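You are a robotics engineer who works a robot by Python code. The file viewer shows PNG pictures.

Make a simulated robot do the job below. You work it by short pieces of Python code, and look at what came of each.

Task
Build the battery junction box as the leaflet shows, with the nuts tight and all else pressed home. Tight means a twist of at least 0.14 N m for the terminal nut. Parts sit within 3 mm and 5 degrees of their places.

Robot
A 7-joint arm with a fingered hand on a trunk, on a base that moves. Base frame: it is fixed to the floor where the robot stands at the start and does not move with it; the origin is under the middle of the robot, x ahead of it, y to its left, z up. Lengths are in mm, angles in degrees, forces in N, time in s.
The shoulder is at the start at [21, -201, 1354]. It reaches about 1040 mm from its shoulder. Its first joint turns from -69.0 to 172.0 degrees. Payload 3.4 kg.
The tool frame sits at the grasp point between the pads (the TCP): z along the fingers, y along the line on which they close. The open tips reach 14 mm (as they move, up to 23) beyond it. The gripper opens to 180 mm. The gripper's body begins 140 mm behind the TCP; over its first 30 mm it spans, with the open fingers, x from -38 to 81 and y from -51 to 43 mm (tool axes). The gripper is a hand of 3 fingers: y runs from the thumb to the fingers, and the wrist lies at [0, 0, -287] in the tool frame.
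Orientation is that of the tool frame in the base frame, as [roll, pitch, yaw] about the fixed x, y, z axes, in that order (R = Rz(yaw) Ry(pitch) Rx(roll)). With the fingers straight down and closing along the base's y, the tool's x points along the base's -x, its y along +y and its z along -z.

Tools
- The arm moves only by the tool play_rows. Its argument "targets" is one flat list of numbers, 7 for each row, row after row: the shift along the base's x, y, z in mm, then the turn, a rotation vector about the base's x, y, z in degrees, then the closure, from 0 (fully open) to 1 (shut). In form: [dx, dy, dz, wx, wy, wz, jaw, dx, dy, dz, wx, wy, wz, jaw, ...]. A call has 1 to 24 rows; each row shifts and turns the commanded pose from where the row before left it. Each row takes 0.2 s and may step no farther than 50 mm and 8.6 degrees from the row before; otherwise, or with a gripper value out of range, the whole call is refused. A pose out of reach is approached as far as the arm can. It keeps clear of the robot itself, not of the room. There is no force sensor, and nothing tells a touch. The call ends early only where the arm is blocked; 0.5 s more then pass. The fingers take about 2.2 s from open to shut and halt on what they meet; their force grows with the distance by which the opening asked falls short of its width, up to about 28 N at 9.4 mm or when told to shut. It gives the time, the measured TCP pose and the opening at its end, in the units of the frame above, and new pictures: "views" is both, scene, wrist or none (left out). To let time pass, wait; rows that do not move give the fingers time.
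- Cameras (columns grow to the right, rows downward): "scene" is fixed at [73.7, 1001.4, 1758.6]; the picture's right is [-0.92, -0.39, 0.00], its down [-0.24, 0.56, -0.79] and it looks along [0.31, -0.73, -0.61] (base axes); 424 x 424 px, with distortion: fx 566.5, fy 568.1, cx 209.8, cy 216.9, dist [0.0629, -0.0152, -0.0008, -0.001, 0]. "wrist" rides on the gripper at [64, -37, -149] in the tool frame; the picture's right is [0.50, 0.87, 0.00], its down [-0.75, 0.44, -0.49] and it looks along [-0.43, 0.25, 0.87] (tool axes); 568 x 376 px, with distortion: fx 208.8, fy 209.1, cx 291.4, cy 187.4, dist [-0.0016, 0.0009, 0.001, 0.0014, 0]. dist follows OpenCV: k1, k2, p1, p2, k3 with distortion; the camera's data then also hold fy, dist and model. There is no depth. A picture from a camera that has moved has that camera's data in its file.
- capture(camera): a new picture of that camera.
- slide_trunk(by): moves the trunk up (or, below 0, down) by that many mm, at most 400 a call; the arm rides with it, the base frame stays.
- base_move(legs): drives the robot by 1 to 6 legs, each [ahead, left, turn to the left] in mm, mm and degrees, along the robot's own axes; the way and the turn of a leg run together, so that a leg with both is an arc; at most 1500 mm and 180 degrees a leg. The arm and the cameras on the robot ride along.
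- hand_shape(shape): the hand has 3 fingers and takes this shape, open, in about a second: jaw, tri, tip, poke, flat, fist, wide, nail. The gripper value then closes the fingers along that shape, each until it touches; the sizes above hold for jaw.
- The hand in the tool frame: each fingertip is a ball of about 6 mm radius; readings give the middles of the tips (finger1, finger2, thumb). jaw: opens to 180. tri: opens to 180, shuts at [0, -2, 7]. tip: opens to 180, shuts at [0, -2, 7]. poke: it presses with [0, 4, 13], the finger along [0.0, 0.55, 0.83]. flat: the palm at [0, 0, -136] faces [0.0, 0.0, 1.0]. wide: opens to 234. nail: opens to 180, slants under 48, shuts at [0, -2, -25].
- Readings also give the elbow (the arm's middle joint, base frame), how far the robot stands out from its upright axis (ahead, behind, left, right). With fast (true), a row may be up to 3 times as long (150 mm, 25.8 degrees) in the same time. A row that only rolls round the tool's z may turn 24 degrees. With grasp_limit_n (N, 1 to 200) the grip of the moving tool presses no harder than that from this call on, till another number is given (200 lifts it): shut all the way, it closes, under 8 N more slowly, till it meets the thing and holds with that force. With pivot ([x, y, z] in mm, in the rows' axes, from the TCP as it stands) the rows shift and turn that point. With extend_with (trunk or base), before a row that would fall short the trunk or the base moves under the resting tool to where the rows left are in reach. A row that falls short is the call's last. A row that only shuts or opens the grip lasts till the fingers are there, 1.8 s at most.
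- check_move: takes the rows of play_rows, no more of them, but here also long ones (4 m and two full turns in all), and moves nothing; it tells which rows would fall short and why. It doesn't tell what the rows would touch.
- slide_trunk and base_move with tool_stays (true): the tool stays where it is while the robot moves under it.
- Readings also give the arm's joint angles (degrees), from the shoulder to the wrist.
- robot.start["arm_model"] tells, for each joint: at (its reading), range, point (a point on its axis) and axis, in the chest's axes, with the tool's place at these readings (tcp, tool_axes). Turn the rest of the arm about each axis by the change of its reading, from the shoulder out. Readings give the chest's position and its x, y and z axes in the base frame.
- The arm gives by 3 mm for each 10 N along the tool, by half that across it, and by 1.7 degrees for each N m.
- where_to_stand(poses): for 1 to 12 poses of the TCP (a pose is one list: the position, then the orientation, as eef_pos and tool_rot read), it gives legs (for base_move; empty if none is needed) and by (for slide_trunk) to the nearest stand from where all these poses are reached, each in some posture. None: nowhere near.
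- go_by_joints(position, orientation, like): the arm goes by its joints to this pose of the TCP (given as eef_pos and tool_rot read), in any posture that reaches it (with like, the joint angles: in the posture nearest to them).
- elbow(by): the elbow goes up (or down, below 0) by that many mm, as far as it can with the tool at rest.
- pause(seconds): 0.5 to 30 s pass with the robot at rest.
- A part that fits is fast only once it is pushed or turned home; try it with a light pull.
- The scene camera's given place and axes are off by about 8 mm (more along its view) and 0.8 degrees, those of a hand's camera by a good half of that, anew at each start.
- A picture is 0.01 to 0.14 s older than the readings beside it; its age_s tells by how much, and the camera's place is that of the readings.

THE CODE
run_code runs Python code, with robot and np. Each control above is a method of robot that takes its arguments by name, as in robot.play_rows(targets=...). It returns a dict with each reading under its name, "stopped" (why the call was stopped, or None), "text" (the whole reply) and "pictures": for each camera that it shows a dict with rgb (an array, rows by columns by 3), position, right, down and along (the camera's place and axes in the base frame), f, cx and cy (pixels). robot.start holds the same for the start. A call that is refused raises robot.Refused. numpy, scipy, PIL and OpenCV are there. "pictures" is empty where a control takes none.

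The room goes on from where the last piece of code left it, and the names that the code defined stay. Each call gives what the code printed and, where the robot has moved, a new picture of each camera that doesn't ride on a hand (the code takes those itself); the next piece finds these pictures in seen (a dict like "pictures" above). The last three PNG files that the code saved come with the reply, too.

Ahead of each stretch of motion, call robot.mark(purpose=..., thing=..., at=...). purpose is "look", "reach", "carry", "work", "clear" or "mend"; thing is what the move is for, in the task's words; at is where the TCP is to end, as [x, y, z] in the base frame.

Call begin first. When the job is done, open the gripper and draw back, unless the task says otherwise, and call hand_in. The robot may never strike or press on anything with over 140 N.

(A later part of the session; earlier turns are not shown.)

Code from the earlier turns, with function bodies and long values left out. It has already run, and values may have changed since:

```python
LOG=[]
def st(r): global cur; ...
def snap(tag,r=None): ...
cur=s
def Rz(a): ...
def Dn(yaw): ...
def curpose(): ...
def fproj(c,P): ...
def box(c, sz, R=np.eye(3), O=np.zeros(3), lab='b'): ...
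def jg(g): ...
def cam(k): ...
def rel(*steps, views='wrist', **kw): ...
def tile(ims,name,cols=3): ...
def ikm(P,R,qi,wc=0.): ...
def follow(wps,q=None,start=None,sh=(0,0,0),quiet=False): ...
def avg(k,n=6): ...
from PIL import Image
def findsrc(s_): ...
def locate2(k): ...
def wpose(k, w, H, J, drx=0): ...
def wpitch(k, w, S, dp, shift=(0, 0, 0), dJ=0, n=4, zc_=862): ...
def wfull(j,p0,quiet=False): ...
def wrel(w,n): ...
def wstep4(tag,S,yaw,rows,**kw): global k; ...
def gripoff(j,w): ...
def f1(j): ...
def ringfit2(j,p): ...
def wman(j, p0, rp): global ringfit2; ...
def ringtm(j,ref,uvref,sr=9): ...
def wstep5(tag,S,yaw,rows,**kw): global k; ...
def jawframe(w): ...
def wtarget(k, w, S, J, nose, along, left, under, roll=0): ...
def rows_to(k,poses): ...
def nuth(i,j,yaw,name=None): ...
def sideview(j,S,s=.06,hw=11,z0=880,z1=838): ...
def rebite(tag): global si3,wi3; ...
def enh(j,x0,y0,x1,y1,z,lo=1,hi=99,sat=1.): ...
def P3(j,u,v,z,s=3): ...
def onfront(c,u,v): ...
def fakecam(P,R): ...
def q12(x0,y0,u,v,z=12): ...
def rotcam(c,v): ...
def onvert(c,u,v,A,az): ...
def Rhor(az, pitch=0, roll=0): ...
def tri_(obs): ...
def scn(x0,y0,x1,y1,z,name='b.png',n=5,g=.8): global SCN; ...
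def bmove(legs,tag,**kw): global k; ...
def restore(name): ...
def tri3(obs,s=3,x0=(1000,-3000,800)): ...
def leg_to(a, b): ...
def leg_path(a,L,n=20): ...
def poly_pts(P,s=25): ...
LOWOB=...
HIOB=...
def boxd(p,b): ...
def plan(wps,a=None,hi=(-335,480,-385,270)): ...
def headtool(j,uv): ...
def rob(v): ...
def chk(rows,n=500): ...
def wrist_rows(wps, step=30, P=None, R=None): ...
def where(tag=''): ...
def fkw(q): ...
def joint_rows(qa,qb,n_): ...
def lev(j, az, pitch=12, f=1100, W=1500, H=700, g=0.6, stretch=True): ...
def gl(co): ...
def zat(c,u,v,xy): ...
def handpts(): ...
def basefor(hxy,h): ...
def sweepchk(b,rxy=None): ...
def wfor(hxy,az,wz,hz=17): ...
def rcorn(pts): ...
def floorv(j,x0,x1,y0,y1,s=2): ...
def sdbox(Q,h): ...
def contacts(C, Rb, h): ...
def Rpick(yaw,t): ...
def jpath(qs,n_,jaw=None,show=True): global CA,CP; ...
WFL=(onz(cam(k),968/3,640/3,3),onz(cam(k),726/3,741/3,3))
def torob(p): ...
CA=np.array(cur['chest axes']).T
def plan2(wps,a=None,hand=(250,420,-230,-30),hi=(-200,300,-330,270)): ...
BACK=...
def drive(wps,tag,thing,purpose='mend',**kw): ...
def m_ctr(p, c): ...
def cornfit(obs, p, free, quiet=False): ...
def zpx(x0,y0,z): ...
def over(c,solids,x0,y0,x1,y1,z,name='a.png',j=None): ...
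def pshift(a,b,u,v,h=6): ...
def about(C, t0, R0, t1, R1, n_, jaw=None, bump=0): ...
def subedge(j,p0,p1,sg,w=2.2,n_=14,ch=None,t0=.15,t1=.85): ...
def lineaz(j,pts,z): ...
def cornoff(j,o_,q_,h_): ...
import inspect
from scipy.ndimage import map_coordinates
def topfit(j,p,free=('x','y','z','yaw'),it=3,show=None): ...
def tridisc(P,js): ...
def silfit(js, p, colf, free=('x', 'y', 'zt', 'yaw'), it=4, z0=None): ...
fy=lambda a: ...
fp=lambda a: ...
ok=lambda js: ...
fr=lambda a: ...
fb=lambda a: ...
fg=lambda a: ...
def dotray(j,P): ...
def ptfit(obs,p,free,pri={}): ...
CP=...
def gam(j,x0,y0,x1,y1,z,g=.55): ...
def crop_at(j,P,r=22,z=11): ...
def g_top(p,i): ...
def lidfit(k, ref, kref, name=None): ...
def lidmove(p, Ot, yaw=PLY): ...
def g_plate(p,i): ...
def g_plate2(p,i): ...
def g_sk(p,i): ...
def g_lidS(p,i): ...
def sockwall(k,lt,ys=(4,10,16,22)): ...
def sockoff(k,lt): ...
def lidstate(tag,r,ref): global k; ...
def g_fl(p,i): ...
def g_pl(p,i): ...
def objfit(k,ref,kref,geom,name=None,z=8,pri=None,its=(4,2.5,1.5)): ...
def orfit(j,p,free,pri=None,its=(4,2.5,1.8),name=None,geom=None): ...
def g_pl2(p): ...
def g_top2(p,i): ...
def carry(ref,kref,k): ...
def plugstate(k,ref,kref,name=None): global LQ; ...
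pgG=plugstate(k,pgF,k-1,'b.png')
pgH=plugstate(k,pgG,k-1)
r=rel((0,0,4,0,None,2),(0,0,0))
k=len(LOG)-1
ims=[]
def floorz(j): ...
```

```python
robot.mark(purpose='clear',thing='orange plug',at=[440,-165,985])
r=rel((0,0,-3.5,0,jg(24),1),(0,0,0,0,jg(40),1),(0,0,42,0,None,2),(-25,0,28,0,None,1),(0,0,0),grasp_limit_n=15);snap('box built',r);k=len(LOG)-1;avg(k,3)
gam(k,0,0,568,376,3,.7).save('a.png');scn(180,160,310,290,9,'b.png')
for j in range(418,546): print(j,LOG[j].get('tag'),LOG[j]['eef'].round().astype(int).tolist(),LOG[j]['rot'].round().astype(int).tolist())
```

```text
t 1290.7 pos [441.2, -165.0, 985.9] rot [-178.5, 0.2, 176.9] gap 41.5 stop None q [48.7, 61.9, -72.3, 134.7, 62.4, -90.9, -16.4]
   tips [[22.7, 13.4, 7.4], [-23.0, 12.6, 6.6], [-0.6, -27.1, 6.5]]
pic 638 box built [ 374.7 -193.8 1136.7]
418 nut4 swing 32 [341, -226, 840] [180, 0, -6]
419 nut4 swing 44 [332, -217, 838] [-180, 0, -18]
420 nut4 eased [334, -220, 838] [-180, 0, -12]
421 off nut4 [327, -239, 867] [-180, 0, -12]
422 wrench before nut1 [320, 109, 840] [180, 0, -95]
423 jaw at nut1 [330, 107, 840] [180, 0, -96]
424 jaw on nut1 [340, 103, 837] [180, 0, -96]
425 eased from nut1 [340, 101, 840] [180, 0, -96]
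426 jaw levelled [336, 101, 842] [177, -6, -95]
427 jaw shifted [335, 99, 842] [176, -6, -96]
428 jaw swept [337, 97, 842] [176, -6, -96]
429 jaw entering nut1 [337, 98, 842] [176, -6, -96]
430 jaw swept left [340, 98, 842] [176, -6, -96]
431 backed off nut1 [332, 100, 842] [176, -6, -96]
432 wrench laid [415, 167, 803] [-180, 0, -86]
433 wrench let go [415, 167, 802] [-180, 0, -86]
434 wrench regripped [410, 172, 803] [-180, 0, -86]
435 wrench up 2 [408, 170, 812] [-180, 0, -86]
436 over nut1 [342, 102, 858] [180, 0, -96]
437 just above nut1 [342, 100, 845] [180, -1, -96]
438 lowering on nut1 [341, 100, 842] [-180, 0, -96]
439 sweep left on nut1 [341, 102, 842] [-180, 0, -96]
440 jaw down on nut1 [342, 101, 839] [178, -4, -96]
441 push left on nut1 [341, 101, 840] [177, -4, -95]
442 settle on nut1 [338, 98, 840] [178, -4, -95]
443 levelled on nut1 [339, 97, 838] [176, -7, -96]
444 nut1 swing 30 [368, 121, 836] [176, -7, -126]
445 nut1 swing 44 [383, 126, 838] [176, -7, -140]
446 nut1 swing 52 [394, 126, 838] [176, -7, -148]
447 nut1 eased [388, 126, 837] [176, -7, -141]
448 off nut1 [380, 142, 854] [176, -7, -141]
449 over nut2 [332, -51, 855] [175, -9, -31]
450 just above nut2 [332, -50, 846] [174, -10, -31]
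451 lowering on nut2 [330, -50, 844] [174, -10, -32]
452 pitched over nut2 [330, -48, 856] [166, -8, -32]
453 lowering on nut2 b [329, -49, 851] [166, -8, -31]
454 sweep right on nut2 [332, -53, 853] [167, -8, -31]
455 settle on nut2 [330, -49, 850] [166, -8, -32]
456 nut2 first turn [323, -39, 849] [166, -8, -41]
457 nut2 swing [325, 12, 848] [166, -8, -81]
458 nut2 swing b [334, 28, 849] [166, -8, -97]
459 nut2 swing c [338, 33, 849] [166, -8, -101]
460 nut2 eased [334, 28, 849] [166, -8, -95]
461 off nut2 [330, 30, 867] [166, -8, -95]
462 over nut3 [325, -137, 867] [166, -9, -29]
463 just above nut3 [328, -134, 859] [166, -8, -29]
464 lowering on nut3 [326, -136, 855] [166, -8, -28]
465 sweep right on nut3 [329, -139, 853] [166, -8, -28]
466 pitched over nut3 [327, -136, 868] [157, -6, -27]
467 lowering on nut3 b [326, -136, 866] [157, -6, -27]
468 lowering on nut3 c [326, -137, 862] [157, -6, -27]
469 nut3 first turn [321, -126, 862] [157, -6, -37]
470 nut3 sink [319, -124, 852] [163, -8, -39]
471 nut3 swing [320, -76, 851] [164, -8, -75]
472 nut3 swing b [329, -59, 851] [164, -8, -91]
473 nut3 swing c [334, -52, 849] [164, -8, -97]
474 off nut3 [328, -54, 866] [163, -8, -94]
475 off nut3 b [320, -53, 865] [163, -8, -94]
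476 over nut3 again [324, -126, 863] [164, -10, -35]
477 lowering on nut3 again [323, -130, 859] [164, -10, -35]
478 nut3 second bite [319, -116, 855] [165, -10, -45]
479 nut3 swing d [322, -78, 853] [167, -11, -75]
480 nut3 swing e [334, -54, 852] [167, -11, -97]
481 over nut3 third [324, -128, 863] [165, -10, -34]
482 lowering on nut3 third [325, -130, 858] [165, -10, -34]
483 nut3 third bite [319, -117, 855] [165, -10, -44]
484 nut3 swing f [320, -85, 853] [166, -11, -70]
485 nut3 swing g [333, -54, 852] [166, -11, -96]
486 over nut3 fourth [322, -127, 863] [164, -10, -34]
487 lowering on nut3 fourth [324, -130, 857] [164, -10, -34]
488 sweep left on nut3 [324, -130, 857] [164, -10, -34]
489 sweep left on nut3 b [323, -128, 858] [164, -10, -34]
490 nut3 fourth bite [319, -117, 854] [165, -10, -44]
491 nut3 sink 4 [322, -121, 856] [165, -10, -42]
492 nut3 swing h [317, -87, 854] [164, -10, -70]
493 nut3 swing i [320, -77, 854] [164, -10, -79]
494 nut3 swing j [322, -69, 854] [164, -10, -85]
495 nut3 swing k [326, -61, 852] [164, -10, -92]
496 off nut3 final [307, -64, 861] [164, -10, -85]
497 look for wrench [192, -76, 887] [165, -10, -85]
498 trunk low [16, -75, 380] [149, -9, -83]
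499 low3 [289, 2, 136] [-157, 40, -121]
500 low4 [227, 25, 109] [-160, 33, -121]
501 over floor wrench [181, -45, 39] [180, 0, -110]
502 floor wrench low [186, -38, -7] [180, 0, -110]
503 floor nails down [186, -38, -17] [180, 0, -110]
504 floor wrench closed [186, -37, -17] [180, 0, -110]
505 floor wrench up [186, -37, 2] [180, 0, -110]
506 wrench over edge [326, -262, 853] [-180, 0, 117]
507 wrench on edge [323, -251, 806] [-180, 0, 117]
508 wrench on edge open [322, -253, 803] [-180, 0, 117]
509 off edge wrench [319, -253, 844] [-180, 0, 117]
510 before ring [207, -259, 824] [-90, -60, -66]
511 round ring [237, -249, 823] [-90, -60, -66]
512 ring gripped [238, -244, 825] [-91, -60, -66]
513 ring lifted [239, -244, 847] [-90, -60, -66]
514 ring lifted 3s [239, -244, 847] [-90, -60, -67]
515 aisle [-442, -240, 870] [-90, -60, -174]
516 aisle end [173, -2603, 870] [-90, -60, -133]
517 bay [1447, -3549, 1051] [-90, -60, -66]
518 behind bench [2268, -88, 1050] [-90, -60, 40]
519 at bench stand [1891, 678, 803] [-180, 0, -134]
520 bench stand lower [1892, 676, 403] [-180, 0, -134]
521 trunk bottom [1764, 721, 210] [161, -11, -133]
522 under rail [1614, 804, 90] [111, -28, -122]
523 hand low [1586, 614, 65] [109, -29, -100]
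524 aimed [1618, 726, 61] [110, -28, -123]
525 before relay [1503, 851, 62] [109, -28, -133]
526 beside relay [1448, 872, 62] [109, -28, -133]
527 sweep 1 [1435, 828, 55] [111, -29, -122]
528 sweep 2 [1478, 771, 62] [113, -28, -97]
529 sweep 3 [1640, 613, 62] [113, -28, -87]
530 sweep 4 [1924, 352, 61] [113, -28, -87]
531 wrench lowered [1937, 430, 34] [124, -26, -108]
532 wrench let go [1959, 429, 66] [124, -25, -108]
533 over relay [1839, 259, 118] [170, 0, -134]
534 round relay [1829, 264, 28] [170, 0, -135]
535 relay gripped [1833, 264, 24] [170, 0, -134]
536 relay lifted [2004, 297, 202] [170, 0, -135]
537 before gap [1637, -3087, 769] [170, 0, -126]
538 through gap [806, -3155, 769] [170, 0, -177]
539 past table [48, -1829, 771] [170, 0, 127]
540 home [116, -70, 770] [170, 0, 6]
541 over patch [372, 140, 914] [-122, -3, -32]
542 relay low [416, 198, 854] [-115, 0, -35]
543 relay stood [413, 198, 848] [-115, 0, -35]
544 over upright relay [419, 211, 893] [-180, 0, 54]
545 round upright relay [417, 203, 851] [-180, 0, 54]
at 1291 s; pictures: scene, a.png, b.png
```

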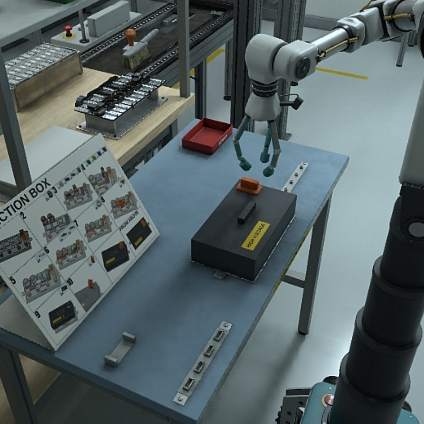

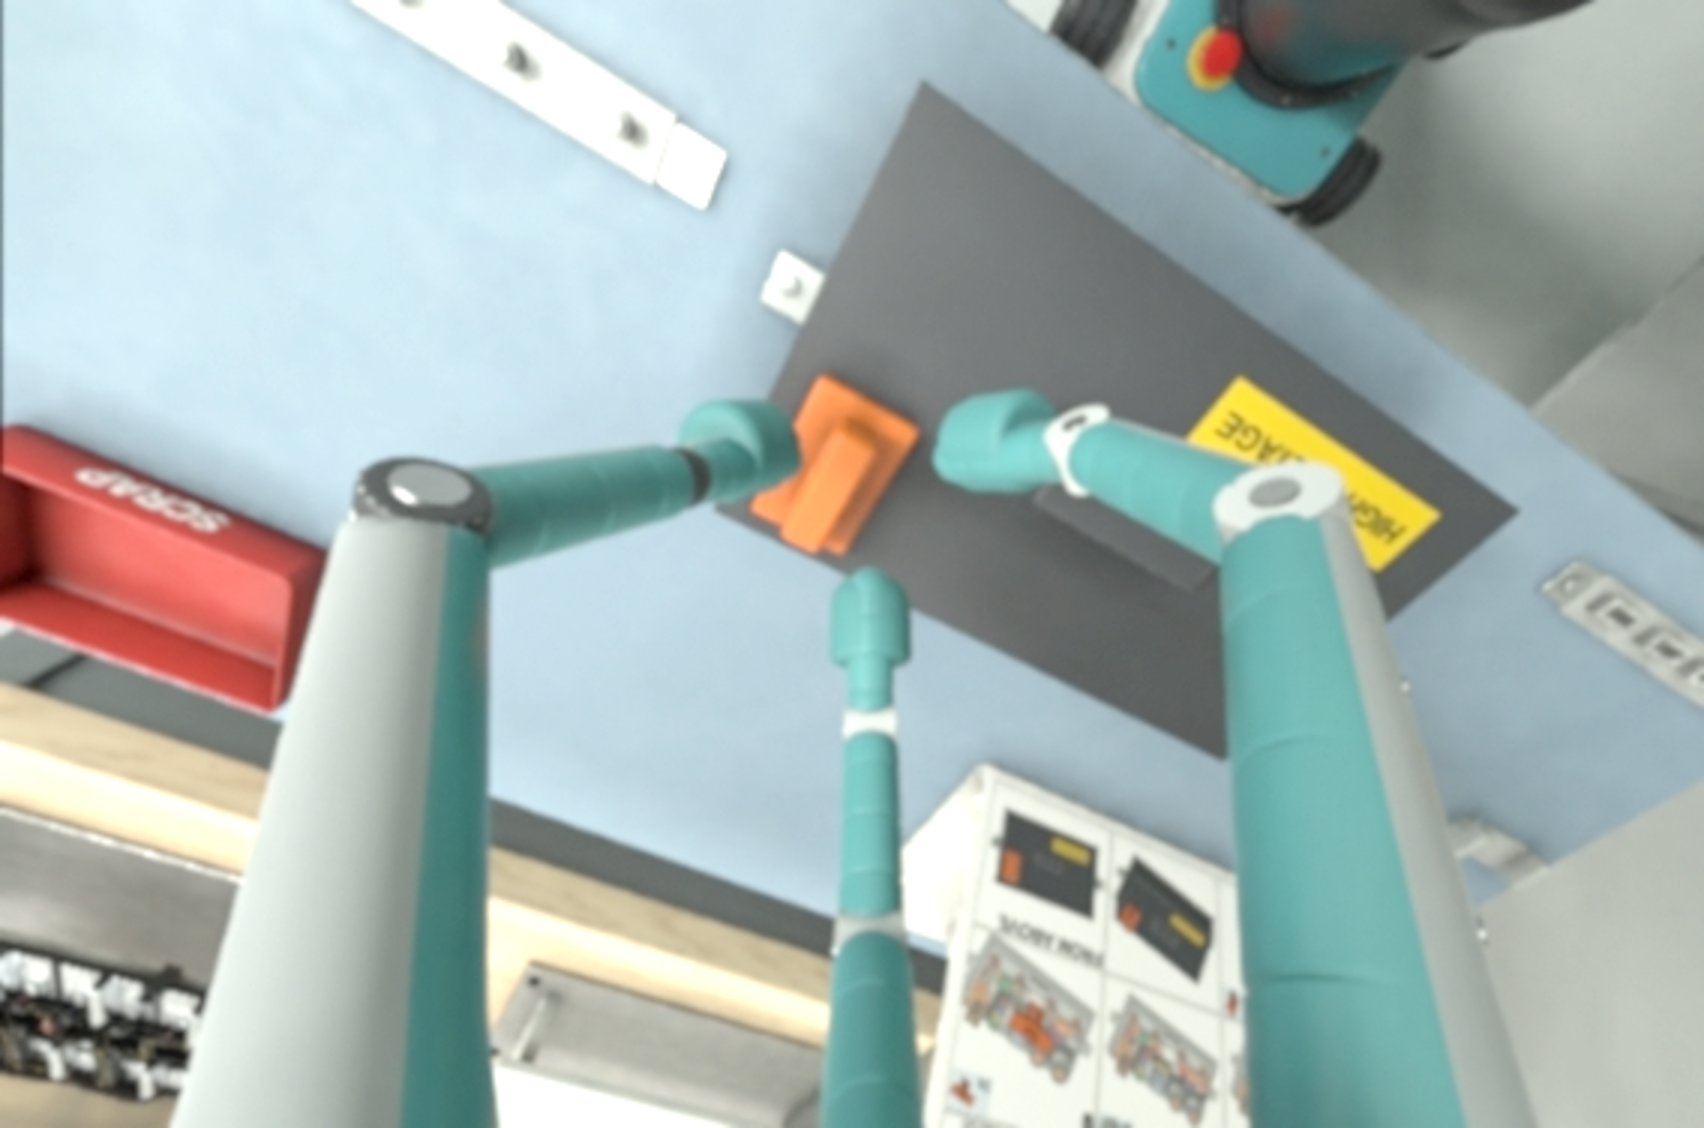

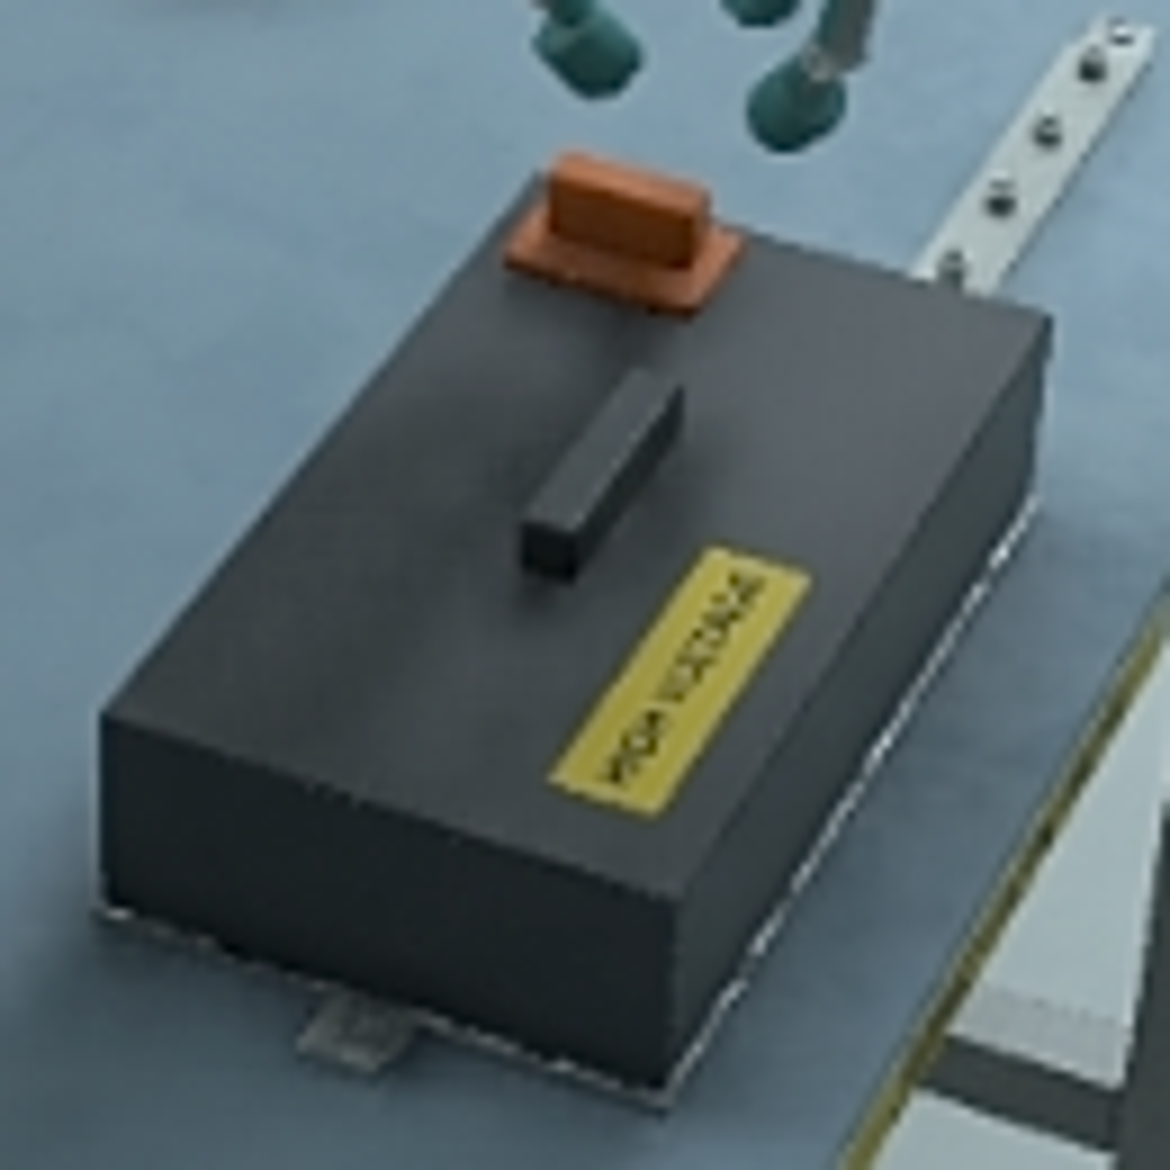

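```python
import linecache
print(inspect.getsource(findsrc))
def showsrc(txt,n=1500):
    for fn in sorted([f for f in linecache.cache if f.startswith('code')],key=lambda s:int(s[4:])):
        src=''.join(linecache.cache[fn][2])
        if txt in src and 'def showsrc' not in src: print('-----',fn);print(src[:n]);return
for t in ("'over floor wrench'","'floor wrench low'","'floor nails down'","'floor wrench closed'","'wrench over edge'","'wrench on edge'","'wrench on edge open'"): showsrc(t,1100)
```

```text
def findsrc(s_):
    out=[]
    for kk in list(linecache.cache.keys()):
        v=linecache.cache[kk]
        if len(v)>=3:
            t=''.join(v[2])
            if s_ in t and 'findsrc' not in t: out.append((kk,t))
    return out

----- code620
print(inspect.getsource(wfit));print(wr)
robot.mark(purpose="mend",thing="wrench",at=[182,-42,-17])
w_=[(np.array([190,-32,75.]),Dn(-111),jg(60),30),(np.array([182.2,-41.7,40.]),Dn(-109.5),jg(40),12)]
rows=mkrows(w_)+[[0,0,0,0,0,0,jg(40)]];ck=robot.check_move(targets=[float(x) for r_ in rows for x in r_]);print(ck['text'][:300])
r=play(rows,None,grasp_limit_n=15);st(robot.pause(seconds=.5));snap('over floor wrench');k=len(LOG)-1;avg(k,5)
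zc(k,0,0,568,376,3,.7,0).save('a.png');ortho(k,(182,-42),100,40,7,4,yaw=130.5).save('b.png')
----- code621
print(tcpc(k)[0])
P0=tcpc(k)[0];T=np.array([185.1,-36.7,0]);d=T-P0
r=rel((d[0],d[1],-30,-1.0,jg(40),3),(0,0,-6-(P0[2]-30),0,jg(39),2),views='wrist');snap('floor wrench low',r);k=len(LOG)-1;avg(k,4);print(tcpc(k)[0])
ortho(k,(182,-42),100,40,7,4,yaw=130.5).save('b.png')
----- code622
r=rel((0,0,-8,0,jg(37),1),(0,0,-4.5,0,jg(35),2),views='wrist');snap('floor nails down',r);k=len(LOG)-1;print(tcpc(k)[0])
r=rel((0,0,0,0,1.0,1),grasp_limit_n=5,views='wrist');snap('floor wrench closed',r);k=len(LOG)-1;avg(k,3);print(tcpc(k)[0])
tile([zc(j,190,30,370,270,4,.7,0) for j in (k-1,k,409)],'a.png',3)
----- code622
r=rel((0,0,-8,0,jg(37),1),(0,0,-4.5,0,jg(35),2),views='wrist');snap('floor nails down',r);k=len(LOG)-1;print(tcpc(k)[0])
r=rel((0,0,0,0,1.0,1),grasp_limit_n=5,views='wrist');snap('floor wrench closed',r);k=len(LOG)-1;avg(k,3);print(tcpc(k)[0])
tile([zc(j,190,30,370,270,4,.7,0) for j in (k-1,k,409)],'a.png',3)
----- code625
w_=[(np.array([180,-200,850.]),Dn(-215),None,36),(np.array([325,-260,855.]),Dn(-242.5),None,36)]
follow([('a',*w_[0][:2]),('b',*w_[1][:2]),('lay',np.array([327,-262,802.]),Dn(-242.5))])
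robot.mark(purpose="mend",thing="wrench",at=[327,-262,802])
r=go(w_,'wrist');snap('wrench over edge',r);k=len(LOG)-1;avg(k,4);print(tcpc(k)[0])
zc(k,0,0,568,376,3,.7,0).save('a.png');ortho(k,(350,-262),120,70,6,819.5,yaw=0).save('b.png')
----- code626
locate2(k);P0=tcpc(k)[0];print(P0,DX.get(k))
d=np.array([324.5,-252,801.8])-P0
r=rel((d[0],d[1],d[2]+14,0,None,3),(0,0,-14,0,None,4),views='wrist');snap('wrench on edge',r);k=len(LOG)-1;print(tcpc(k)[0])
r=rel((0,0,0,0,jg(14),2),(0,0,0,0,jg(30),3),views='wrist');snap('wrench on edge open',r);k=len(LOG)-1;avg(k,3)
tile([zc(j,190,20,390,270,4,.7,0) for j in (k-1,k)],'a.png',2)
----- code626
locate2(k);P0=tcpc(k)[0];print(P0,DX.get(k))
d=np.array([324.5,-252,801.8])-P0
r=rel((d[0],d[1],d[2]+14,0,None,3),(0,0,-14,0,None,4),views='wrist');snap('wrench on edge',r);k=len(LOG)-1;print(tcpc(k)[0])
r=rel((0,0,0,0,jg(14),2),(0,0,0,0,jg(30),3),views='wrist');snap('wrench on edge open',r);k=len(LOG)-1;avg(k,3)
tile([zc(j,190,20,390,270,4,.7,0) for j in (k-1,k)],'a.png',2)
at 1291 s; pictures: none, as the robot has not moved
```

```python
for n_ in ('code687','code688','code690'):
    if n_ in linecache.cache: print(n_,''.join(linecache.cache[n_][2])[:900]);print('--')
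print({n_:(v.min(0).round().tolist(),v.max(0).round().tolist()) for n_,v in HIOB.items()})
print({n_:(v.min(0).round().tolist(),v.max(0).round().tolist()) for n_,v in LOWOB.items()})
OUT=[(-230,40,-20),(-260,-400,-95),(-230,-1200,-88),(100,-2150,-60),(490,-2750,-55),(815,-3160,-43),(1130,-3295,-4),(1508,-3200,29),(1950,-2920,48),(2200,-2350,82),(2230,-1600,88),(2260,-500,90),(2200,130,155)]
plan2(OUT,a=(-230,71,0.6));
print(CP,CA.round(2),cur['chest position'],cur['stands out'],cur['elbow'])
```

```text
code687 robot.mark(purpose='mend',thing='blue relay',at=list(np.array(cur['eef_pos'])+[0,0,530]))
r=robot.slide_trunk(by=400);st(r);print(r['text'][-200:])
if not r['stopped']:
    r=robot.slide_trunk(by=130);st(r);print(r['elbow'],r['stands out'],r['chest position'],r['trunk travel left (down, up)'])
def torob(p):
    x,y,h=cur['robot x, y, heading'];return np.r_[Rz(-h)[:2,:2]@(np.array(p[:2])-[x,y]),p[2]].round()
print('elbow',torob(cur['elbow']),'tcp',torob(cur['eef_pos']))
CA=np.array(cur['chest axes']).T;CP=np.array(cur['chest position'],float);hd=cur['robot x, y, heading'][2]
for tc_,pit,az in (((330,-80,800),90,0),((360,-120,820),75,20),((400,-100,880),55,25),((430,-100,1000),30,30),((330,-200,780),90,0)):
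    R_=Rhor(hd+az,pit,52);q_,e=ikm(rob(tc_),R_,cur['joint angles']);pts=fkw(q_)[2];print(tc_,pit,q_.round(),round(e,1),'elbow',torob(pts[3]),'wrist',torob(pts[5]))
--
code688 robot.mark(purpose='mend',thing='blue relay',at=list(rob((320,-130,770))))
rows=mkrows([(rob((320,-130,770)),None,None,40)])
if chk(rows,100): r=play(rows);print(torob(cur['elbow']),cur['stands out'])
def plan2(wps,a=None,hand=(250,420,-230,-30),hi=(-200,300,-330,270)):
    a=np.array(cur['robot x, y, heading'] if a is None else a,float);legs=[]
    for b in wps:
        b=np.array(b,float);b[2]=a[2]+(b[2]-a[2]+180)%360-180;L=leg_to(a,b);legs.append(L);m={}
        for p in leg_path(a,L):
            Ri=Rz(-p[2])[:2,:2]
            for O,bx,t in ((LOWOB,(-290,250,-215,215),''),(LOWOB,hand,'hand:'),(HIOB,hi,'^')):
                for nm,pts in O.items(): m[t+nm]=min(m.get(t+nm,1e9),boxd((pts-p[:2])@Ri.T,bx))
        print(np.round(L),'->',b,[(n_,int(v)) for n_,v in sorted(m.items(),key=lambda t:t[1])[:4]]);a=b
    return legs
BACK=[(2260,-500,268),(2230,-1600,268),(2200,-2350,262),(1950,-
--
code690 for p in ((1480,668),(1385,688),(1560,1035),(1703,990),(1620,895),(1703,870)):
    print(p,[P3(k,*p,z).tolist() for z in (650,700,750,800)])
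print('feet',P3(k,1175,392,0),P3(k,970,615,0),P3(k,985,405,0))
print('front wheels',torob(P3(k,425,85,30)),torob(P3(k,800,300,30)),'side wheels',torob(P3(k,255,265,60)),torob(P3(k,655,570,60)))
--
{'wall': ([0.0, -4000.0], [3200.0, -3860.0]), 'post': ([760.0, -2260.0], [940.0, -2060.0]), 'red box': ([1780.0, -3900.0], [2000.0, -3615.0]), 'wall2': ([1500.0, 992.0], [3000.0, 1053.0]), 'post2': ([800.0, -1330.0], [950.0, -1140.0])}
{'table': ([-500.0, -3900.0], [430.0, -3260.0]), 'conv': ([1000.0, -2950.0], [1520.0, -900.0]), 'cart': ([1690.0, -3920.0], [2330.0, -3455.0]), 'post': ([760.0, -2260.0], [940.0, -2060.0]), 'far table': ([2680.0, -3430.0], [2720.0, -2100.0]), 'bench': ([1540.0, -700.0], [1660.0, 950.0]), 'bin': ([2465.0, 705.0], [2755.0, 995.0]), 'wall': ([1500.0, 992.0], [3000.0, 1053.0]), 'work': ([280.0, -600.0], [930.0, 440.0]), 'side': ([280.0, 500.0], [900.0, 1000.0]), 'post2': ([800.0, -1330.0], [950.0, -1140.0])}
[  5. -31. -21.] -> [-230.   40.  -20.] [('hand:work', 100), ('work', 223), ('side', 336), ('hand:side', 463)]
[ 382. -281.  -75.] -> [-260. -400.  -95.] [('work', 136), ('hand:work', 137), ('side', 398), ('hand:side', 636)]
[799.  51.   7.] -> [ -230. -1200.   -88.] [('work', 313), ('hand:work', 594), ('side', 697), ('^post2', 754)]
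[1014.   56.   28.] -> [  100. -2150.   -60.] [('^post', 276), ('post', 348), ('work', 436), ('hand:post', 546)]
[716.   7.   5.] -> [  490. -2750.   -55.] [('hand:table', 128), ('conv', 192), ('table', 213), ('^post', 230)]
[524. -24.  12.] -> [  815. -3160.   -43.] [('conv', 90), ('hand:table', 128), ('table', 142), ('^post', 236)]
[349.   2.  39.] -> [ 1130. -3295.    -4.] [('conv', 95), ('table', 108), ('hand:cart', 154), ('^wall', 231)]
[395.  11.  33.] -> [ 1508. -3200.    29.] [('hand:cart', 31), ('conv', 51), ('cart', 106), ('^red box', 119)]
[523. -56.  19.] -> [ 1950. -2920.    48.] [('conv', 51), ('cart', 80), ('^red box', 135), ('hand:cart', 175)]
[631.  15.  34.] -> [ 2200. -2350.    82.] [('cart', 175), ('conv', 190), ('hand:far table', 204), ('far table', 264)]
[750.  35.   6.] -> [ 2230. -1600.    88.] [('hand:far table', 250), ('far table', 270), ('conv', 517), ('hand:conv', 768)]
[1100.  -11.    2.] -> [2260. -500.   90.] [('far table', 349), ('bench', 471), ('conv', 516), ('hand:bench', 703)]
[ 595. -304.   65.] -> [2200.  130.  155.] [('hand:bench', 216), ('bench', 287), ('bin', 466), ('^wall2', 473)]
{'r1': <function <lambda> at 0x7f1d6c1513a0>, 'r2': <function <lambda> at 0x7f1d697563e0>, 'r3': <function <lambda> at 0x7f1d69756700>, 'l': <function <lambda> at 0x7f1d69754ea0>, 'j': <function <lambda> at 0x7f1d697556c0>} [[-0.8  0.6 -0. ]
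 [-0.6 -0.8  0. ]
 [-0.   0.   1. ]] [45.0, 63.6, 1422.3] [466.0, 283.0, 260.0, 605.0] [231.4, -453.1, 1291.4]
at 1291 s; pictures: none, as the robot has not moved
```

```python
import inspect
CP=np.array(cur['chest position'],float);CA=np.array(cur['chest axes']).T
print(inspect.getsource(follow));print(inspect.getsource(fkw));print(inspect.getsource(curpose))
print(LOWOB.keys(),HIOB.keys())
for nm,p in LOWOB.items(): print(nm,p.min(0),p.max(0))
for nm,p in HIOB.items(): print('hi',nm,p.min(0),p.max(0))
_=plan2([(-230,71,0.6)]+OUT)
c=robot.capture(camera='scene')['pictures']['scene'];Image.fromarray(c['rgb']).resize((1272,1272),Image.LANCZOS).save('a.png')
print([ (i,l['tag']) for i,l in enumerate(LOG) if i>440])
```

```text
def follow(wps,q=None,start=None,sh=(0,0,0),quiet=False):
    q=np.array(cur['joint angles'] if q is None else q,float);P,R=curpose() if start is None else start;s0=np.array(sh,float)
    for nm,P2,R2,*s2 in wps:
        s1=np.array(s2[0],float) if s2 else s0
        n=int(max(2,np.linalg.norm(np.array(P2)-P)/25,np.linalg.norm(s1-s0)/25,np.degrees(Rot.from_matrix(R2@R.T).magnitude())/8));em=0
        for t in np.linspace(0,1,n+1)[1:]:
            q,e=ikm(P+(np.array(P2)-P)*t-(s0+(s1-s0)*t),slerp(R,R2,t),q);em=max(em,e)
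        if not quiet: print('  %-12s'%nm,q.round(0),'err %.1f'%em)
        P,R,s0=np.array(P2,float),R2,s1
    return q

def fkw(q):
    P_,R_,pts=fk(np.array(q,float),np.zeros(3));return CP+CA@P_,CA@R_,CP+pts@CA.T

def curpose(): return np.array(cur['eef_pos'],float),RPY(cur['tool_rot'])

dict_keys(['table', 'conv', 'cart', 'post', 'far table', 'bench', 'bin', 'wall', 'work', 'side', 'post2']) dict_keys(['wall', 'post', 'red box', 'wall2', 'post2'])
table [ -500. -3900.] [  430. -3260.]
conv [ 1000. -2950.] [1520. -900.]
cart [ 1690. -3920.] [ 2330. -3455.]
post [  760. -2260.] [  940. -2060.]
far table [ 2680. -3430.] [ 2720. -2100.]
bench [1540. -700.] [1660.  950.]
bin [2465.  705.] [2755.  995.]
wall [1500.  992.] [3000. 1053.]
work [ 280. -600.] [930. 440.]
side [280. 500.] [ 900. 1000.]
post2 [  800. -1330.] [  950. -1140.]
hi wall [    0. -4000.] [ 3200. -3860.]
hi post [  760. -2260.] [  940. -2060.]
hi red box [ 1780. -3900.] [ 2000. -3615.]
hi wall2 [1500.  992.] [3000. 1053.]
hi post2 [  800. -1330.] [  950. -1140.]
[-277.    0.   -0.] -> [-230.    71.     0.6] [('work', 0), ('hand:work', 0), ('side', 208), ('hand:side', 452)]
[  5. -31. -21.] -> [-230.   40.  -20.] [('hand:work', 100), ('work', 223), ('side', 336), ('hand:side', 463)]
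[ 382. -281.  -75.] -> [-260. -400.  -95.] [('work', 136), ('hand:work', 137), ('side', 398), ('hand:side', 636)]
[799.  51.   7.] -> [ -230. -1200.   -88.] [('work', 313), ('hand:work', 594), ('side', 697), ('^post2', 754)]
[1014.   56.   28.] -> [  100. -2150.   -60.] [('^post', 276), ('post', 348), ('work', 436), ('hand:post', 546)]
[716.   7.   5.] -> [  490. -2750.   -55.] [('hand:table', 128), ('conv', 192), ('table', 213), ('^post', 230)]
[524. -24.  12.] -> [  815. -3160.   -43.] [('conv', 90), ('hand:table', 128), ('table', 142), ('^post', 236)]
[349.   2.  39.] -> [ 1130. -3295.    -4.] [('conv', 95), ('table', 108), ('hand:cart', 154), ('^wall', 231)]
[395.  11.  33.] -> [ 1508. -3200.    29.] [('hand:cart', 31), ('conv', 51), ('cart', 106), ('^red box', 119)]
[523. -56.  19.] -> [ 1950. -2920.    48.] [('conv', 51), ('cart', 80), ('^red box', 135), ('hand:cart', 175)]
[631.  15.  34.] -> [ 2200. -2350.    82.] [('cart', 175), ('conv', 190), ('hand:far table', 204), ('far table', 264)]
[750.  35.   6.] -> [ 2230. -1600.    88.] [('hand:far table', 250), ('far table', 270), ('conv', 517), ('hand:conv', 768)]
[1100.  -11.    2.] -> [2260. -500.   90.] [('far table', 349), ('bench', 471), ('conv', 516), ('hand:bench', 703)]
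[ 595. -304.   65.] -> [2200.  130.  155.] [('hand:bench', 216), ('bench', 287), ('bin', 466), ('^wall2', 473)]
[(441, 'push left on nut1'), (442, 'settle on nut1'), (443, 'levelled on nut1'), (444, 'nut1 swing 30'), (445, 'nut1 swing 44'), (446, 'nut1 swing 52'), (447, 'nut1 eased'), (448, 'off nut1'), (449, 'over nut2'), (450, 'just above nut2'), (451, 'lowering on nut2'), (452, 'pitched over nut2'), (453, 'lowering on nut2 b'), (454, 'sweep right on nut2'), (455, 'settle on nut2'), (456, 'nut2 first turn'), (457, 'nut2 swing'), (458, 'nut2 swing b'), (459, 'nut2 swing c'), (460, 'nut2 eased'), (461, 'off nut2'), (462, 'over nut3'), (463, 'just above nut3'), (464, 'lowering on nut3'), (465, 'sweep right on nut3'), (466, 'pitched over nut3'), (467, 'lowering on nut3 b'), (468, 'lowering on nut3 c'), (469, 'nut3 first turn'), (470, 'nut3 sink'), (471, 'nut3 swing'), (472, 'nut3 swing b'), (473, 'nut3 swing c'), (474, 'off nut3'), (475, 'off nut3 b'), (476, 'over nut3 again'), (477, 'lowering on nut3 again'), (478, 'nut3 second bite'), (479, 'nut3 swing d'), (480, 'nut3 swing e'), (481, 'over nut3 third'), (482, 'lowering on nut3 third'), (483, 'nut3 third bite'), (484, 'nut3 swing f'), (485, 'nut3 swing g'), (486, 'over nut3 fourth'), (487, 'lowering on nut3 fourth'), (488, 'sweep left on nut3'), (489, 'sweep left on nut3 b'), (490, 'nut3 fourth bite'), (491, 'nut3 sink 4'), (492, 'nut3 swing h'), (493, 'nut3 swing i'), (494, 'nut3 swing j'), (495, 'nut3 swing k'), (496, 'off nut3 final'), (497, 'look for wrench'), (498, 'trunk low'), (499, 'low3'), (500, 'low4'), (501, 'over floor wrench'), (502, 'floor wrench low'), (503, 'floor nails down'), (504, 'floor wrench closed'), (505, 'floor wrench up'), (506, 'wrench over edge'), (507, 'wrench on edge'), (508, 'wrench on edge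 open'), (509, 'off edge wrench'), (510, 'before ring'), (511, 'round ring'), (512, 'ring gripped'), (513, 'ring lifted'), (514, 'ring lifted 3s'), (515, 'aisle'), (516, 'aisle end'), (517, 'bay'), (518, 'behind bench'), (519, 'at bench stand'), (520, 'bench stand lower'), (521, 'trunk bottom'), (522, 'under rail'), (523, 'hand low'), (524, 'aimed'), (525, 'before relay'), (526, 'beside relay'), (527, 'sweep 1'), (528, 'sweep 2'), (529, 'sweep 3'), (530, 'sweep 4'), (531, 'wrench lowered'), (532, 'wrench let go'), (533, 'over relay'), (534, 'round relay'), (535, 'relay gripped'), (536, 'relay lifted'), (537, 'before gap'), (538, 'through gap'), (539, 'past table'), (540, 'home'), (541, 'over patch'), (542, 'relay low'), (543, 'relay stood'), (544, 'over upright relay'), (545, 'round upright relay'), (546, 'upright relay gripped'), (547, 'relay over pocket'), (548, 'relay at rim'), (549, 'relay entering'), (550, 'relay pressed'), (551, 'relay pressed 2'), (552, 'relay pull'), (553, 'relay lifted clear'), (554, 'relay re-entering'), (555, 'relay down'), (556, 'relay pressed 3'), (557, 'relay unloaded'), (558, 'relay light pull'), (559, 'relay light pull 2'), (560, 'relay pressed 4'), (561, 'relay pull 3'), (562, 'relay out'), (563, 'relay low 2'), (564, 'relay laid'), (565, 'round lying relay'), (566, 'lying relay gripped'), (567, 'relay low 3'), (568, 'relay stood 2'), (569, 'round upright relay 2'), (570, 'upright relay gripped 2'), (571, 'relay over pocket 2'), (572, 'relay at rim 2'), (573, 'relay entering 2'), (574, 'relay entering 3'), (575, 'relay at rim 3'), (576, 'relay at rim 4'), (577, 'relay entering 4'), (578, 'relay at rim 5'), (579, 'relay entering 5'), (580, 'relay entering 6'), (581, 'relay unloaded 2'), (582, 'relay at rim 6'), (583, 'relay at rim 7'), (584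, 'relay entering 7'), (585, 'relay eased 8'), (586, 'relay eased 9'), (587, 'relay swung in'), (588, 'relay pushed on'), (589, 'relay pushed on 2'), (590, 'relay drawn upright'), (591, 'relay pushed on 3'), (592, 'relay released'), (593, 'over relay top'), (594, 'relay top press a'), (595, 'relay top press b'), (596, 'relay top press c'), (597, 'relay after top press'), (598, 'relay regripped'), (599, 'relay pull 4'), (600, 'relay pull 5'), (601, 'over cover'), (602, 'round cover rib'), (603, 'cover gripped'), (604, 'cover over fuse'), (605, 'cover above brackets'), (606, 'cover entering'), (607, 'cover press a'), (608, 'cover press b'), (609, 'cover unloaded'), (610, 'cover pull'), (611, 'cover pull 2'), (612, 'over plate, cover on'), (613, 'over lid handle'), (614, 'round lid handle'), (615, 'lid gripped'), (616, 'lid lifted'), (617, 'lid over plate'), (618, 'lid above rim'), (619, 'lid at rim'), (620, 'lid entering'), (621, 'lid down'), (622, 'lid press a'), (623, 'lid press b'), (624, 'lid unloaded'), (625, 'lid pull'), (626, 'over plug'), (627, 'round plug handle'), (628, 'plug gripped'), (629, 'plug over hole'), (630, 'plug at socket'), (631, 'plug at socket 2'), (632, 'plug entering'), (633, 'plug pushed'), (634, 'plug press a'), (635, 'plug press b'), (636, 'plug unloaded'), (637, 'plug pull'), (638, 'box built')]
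at 1291 s; pictures: a.png
```

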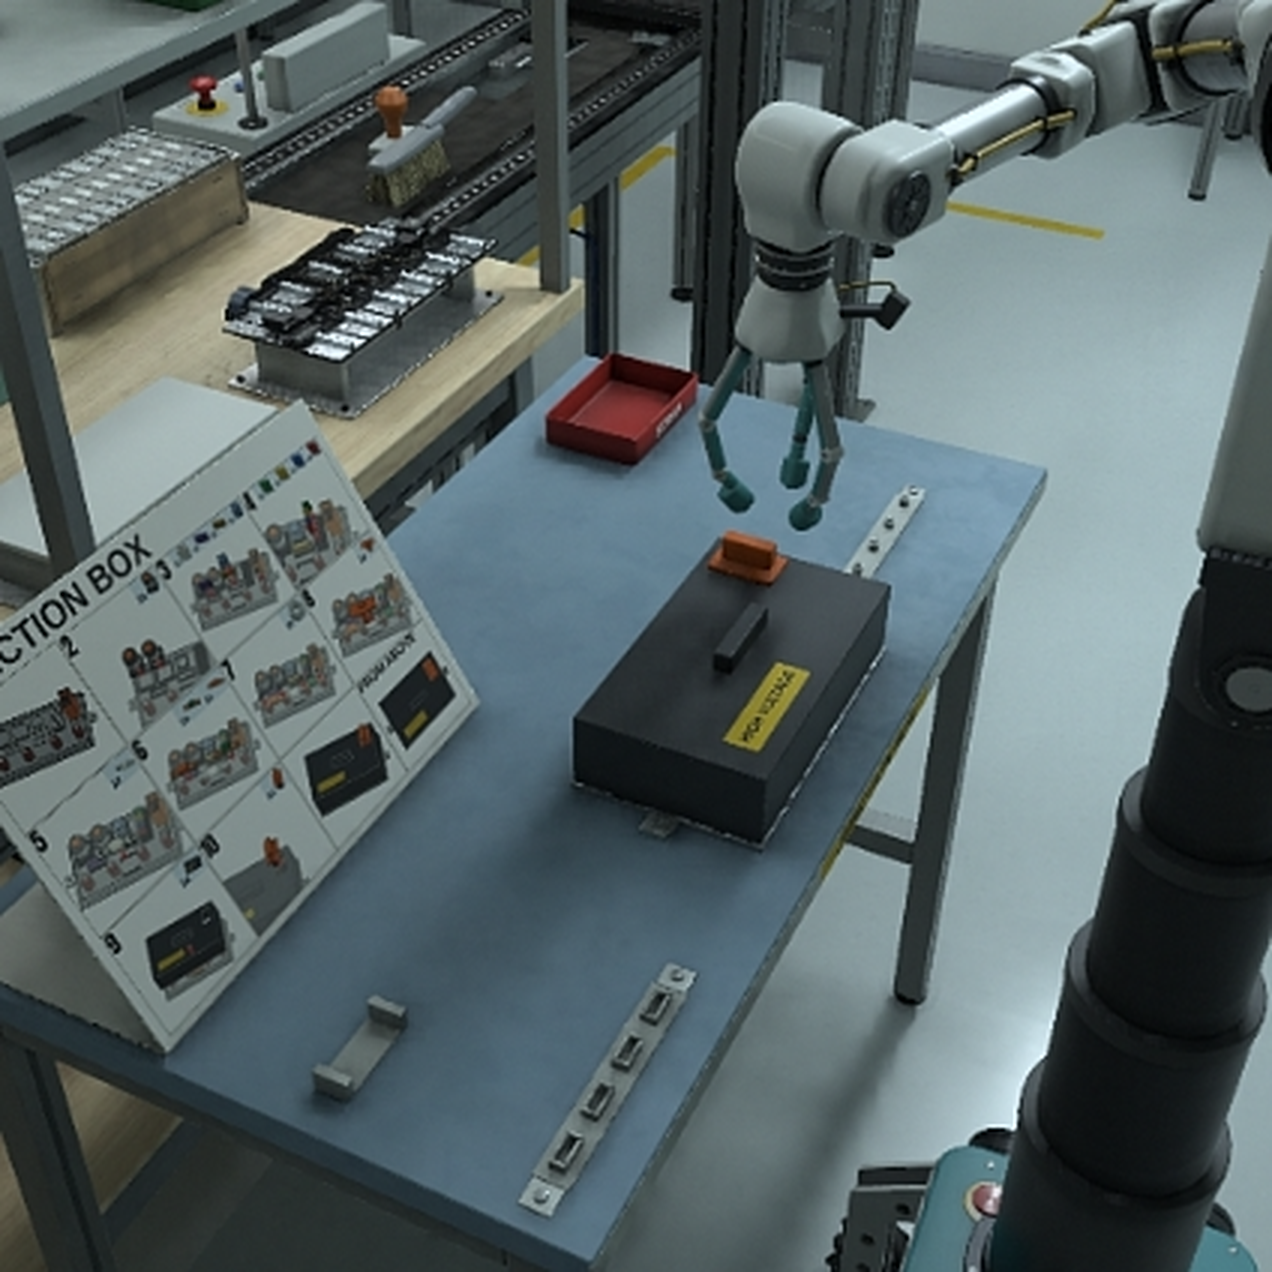

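```python
for i in range(514,520): print(i,LOG[i]['tag'],LOG[i]['eef'],LOG[i]['rot'])
for i in range(536,541): print(i,LOG[i]['tag'],LOG[i]['eef'],LOG[i]['rot'])
P0,R0=curpose()
for tgt,yaw in [((320,-130,770),176.9),((320,-130,850),176.9),((300,-60,800),176.9),((300,-60,800),153.6),((280,-100,780),153.6),((330,-130,770),153.6),((330,-80,860),153.6)]:
    q=follow([('a',rob(tgt),Dn(yaw))],quiet=False);P_,R_,pts=fkw(q);print(tgt,yaw,[list(torob(p)) for p in pts[[1,3,5]]])
```

```text
514 ring lifted 3s [ 239.3 -244.2  847.2] [-90.2 -60.1 -66.6]
515 aisle [-442.5 -240.2  870.1] [ -89.6  -59.7 -173.5]
516 aisle end [  172.7 -2602.7   869.7] [ -89.6  -59.7 -133.3]
517 bay [ 1446.6 -3548.7  1051.1] [-90.1 -60.  -66.2]
518 behind bench [2268.5  -87.5 1050.5] [-90.2 -59.8  40.5]
519 at bench stand [1891.4  678.4  803.4] [-180.     0.  -133.6]
536 relay lifted [2003.5  296.8  202. ] [ 170.     0.  -134.6]
537 before gap [ 1636.6 -3087.4   769.1] [ 170.     0.2 -126. ]
538 through gap [  806.4 -3155.1   769.1] [ 170.1    0.3 -176.7]
539 past table [   47.9 -1829.4   771.1] [170.    0.2 127.1]
540 home [115.5 -70.1 770.1] [170.    0.2   6.5]
  a            [ 30.  44. -87. 116.  34. -77.  -8.] err 0.0
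(320, -130, 770) 176.9 [[np.float64(17.0), np.float64(-202.0), np.float64(1423.0)], [np.float64(170.0), np.float64(-446.0), np.float64(1166.0)], [np.float64(320.0), np.float64(-130.0), np.float64(1057.0)]]
  a            [ 35.  47. -85. 128.  39. -85.  -5.] err 0.0
(320, -130, 850) 176.9 [[np.float64(17.0), np.float64(-202.0), np.float64(1423.0)], [np.float64(181.0), np.float64(-465.0), np.float64(1193.0)], [np.float64(320.0), np.float64(-130.0), np.float64(1137.0)]]
  a            [ 32.  36. -89. 120.  33. -85.  -0.] err 0.0
(300, -60, 800) 176.9 [[np.float64(17.0), np.float64(-202.0), np.float64(1423.0)], [np.float64(192.0), np.float64(-405.0), np.float64(1145.0)], [np.float64(300.0), np.float64(-60.0), np.float64(1087.0)]]
  a            [ 29.  36. -85. 120.  31. -87.  21.] err 0.0
(300, -60, 800) 153.6 [[np.float64(17.0), np.float64(-202.0), np.float64(1423.0)], [np.float64(178.0), np.float64(-402.0), np.float64(1134.0)], [np.float64(300.0), np.float64(-60.0), np.float64(1087.0)]]
  a            [ 25.  41. -85. 121.  28. -82.  19.] err 0.0
(280, -100, 780) 153.6 [[np.float64(17.0), np.float64(-202.0), np.float64(1423.0)], [np.float64(150.0), np.float64(-433.0), np.float64(1144.0)], [np.float64(280.0), np.float64(-100.0), np.float64(1067.0)]]
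  a            [ 28.  43. -83. 115.  34. -78.  13.] err 0.0
(330, -130, 770) 153.6 [[np.float64(17.0), np.float64(-202.0), np.float64(1423.0)], [np.float64(164.0), np.float64(-440.0), np.float64(1157.0)], [np.float64(330.0), np.float64(-130.0), np.float64(1057.0)]]
  a            [ 34.  39. -82. 126.  39. -91.  20.] err 0.0
(330, -80, 860) 153.6 [[np.float64(17.0), np.float64(-202.0), np.float64(1423.0)], [np.float64(200.0), np.float64(-422.0), np.float64(1164.0)], [np.float64(330.0), np.float64(-80.0), np.float64(1147.0)]]
at 1291 s; pictures: none, as the robot has not moved
```

```python
for tgt,yaw in [((310,-60,790),153.6),((310,-30,790),153.6),((310,-60,820),153.6)]:
  for seed in ([10,10,-80,115,0,-95,20],[10,5,-60,115,-10,-95,20],[15,15,-70,115,10,-95,20]):
    q,e=ikm(rob(tgt),Dn(yaw),np.array(seed,float));P_,R_,pts=fkw(q);print(tgt,q.round(),round(e,1),[torob(p).tolist() for p in pts[[3,5]]])
_=plan2(OUT,a=(-230,71,0.6),hand=(220,400,-160,40))
```

```text
(310, -60, 790) [ 10.  27. -63. 116.  22. -95.   3.] 0.0 [[94.0, -354.0, 1077.0], [310.0, -60.0, 1077.0]]
(310, -60, 790) [  5.  23. -56. 115.  17. -97.  -3.] 0.0 [[65.0, -329.0, 1062.0], [310.0, -60.0, 1077.0]]
(310, -60, 790) [ 14.  29. -67. 116.  24. -93.   7.] 0.0 [[111.0, -366.0, 1086.0], [310.0, -60.0, 1077.0]]
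(310, -30, 790) [ 14.  25. -67. 114.  22. -95.   7.] 0.0 [[114.0, -338.0, 1075.0], [310.0, -30.0, 1077.0]]
(310, -30, 790) [  6.  19. -58. 112.  15. -99.  -2.] 0.0 [[71.0, -304.0, 1055.0], [310.0, -30.0, 1077.0]]
(310, -30, 790) [ 14.  25. -68. 114.  23. -95.   8.] 0.0 [[118.0, -340.0, 1077.0], [310.0, -30.0, 1077.0]]
(310, -60, 820) [ 11.  28. -62. 120.  23. -99.   4.] 0.0 [[99.0, -356.0, 1079.0], [310.0, -60.0, 1107.0]]
(310, -60, 820) [   5.   23.  -55.  119.   18. -102.   -3.] 0.0 [[67.0, -328.0, 1062.0], [310.0, -60.0, 1107.0]]
(310, -60, 820) [ 14.  30. -66. 120.  25. -98.   7.] 0.0 [[115.0, -368.0, 1088.0], [310.0, -60.0, 1107.0]]
[  5. -31. -21.] -> [-230.   40.  -20.] [('hand:work', 123), ('work', 223), ('side', 336), ('hand:side', 400)]
[ 382. -281.  -75.] -> [-260. -400.  -95.] [('hand:work', 125), ('work', 136), ('side', 398), ('hand:side', 566)]
[799.  51.   7.] -> [ -230. -1200.   -88.] [('work', 313), ('hand:work', 520), ('side', 697), ('^post2', 754)]
[1014.   56.   28.] -> [  100. -2150.   -60.] [('^post', 276), ('post', 348), ('work', 436), ('hand:post', 477)]
[716.   7.   5.] -> [  490. -2750.   -55.] [('conv', 192), ('hand:table', 199), ('table', 213), ('^post', 230)]
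[524. -24.  12.] -> [  815. -3160.   -43.] [('conv', 90), ('table', 142), ('hand:table', 199), ('^post', 236)]
[349.   2.  39.] -> [ 1130. -3295.    -4.] [('conv', 95), ('table', 108), ('hand:cart', 176), ('^wall', 231)]
[395.  11.  33.] -> [ 1508. -3200.    29.] [('conv', 51), ('hand:cart', 102), ('cart', 106), ('^red box', 119)]
[523. -56.  19.] -> [ 1950. -2920.    48.] [('conv', 51), ('cart', 80), ('^red box', 135), ('hand:cart', 221)]
[631.  15.  34.] -> [ 2200. -2350.    82.] [('cart', 175), ('conv', 190), ('far table', 264), ('hand:far table', 277)]
[750.  35.   6.] -> [ 2230. -1600.    88.] [('far table', 270), ('hand:far table', 320), ('conv', 517), ('hand:conv', 699)]
[1100.  -11.    2.] -> [2260. -500.   90.] [('far table', 349), ('bench', 471), ('conv', 516), ('hand:bench', 634)]
[ 595. -304.   65.] -> [2200.  130.  155.] [('hand:bench', 210), ('bench', 287), ('bin', 466), ('^wall2', 473)]
at 1291 s; pictures: none, as the robot has not moved
```

```python
robot.mark(purpose='mend',thing='wrench',at=[164.,-168.,986.])
r=bmove([[-277,0,0]],'backed off')
CP=np.array(cur['chest position'],float);CA=np.array(cur['chest axes']).T
Pt=rob((310,-50,800));q,e=ikm(Pt,Dn(153.6),np.array([0,12,-50,115,8,-100,-8.]));print(q.round(),e)
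qa=np.array(cur['joint angles'])
print([torob(fkw(qa+(q-qa)*t)[0]).tolist() for t in np.linspace(0,1,6)])
robot.mark(purpose='mend',thing='wrench',at=[float(x) for x in Pt])
r=robot.go_by_joints(position=[float(x) for x in Pt],orientation=[180,0,153.6],like=[float(x) for x in q]);st(r);print(r['stands out'],r['elbow'],r['robot x, y, heading'],r['chest position'])
```

```text
t 1293.0 pos [163.9, -167.2, 986.0] rot [-178.5, 0.2, 177.1] gap 41.5 stop None q [48.7, 61.9, -72.3, 134.7, 62.5, -90.9, -16.4]
   tips [[22.7, 13.4, 7.4], [-23.0, 12.6, 6.6], [-0.6, -27.1, 6.5]]
[-236.0, 68.9, 0.5] [466.0, 287.0, 259.0, 605.0] []
pic 639 backed off [  96.9 -195.2 1137.4]
[  -1.   16.  -49.  115.   10. -101.  -11.] 0.0013094248406751562
[[396.0, -233.0, 989.0], [409.0, -187.0, 949.0], [407.0, -142.0, 909.0], [390.0, -102.0, 871.0], [358.0, -71.0, 834.0], [310.0, -50.0, 800.0]]
t 1295.5 pos [74.5, 21.5, 800.5] rot [-180.0, 0.0, 153.7] gap 41.5 stop None q [-0.7, 16.2, -49.4, 114.8, 10.0, -101.9, -10.3]
   tips [[22.7, 13.4, 7.4], [-23.0, 12.6, 6.6], [-0.6, -27.1, 6.5]]
[383.0, 286.0, 259.0, 363.0] [-196.0, -217.8, 1044.4] [-236.0, 68.9, 0.5] [-233.2, 64.7, 1423.5]
at 1295 s; pictures: scene, a.png
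```

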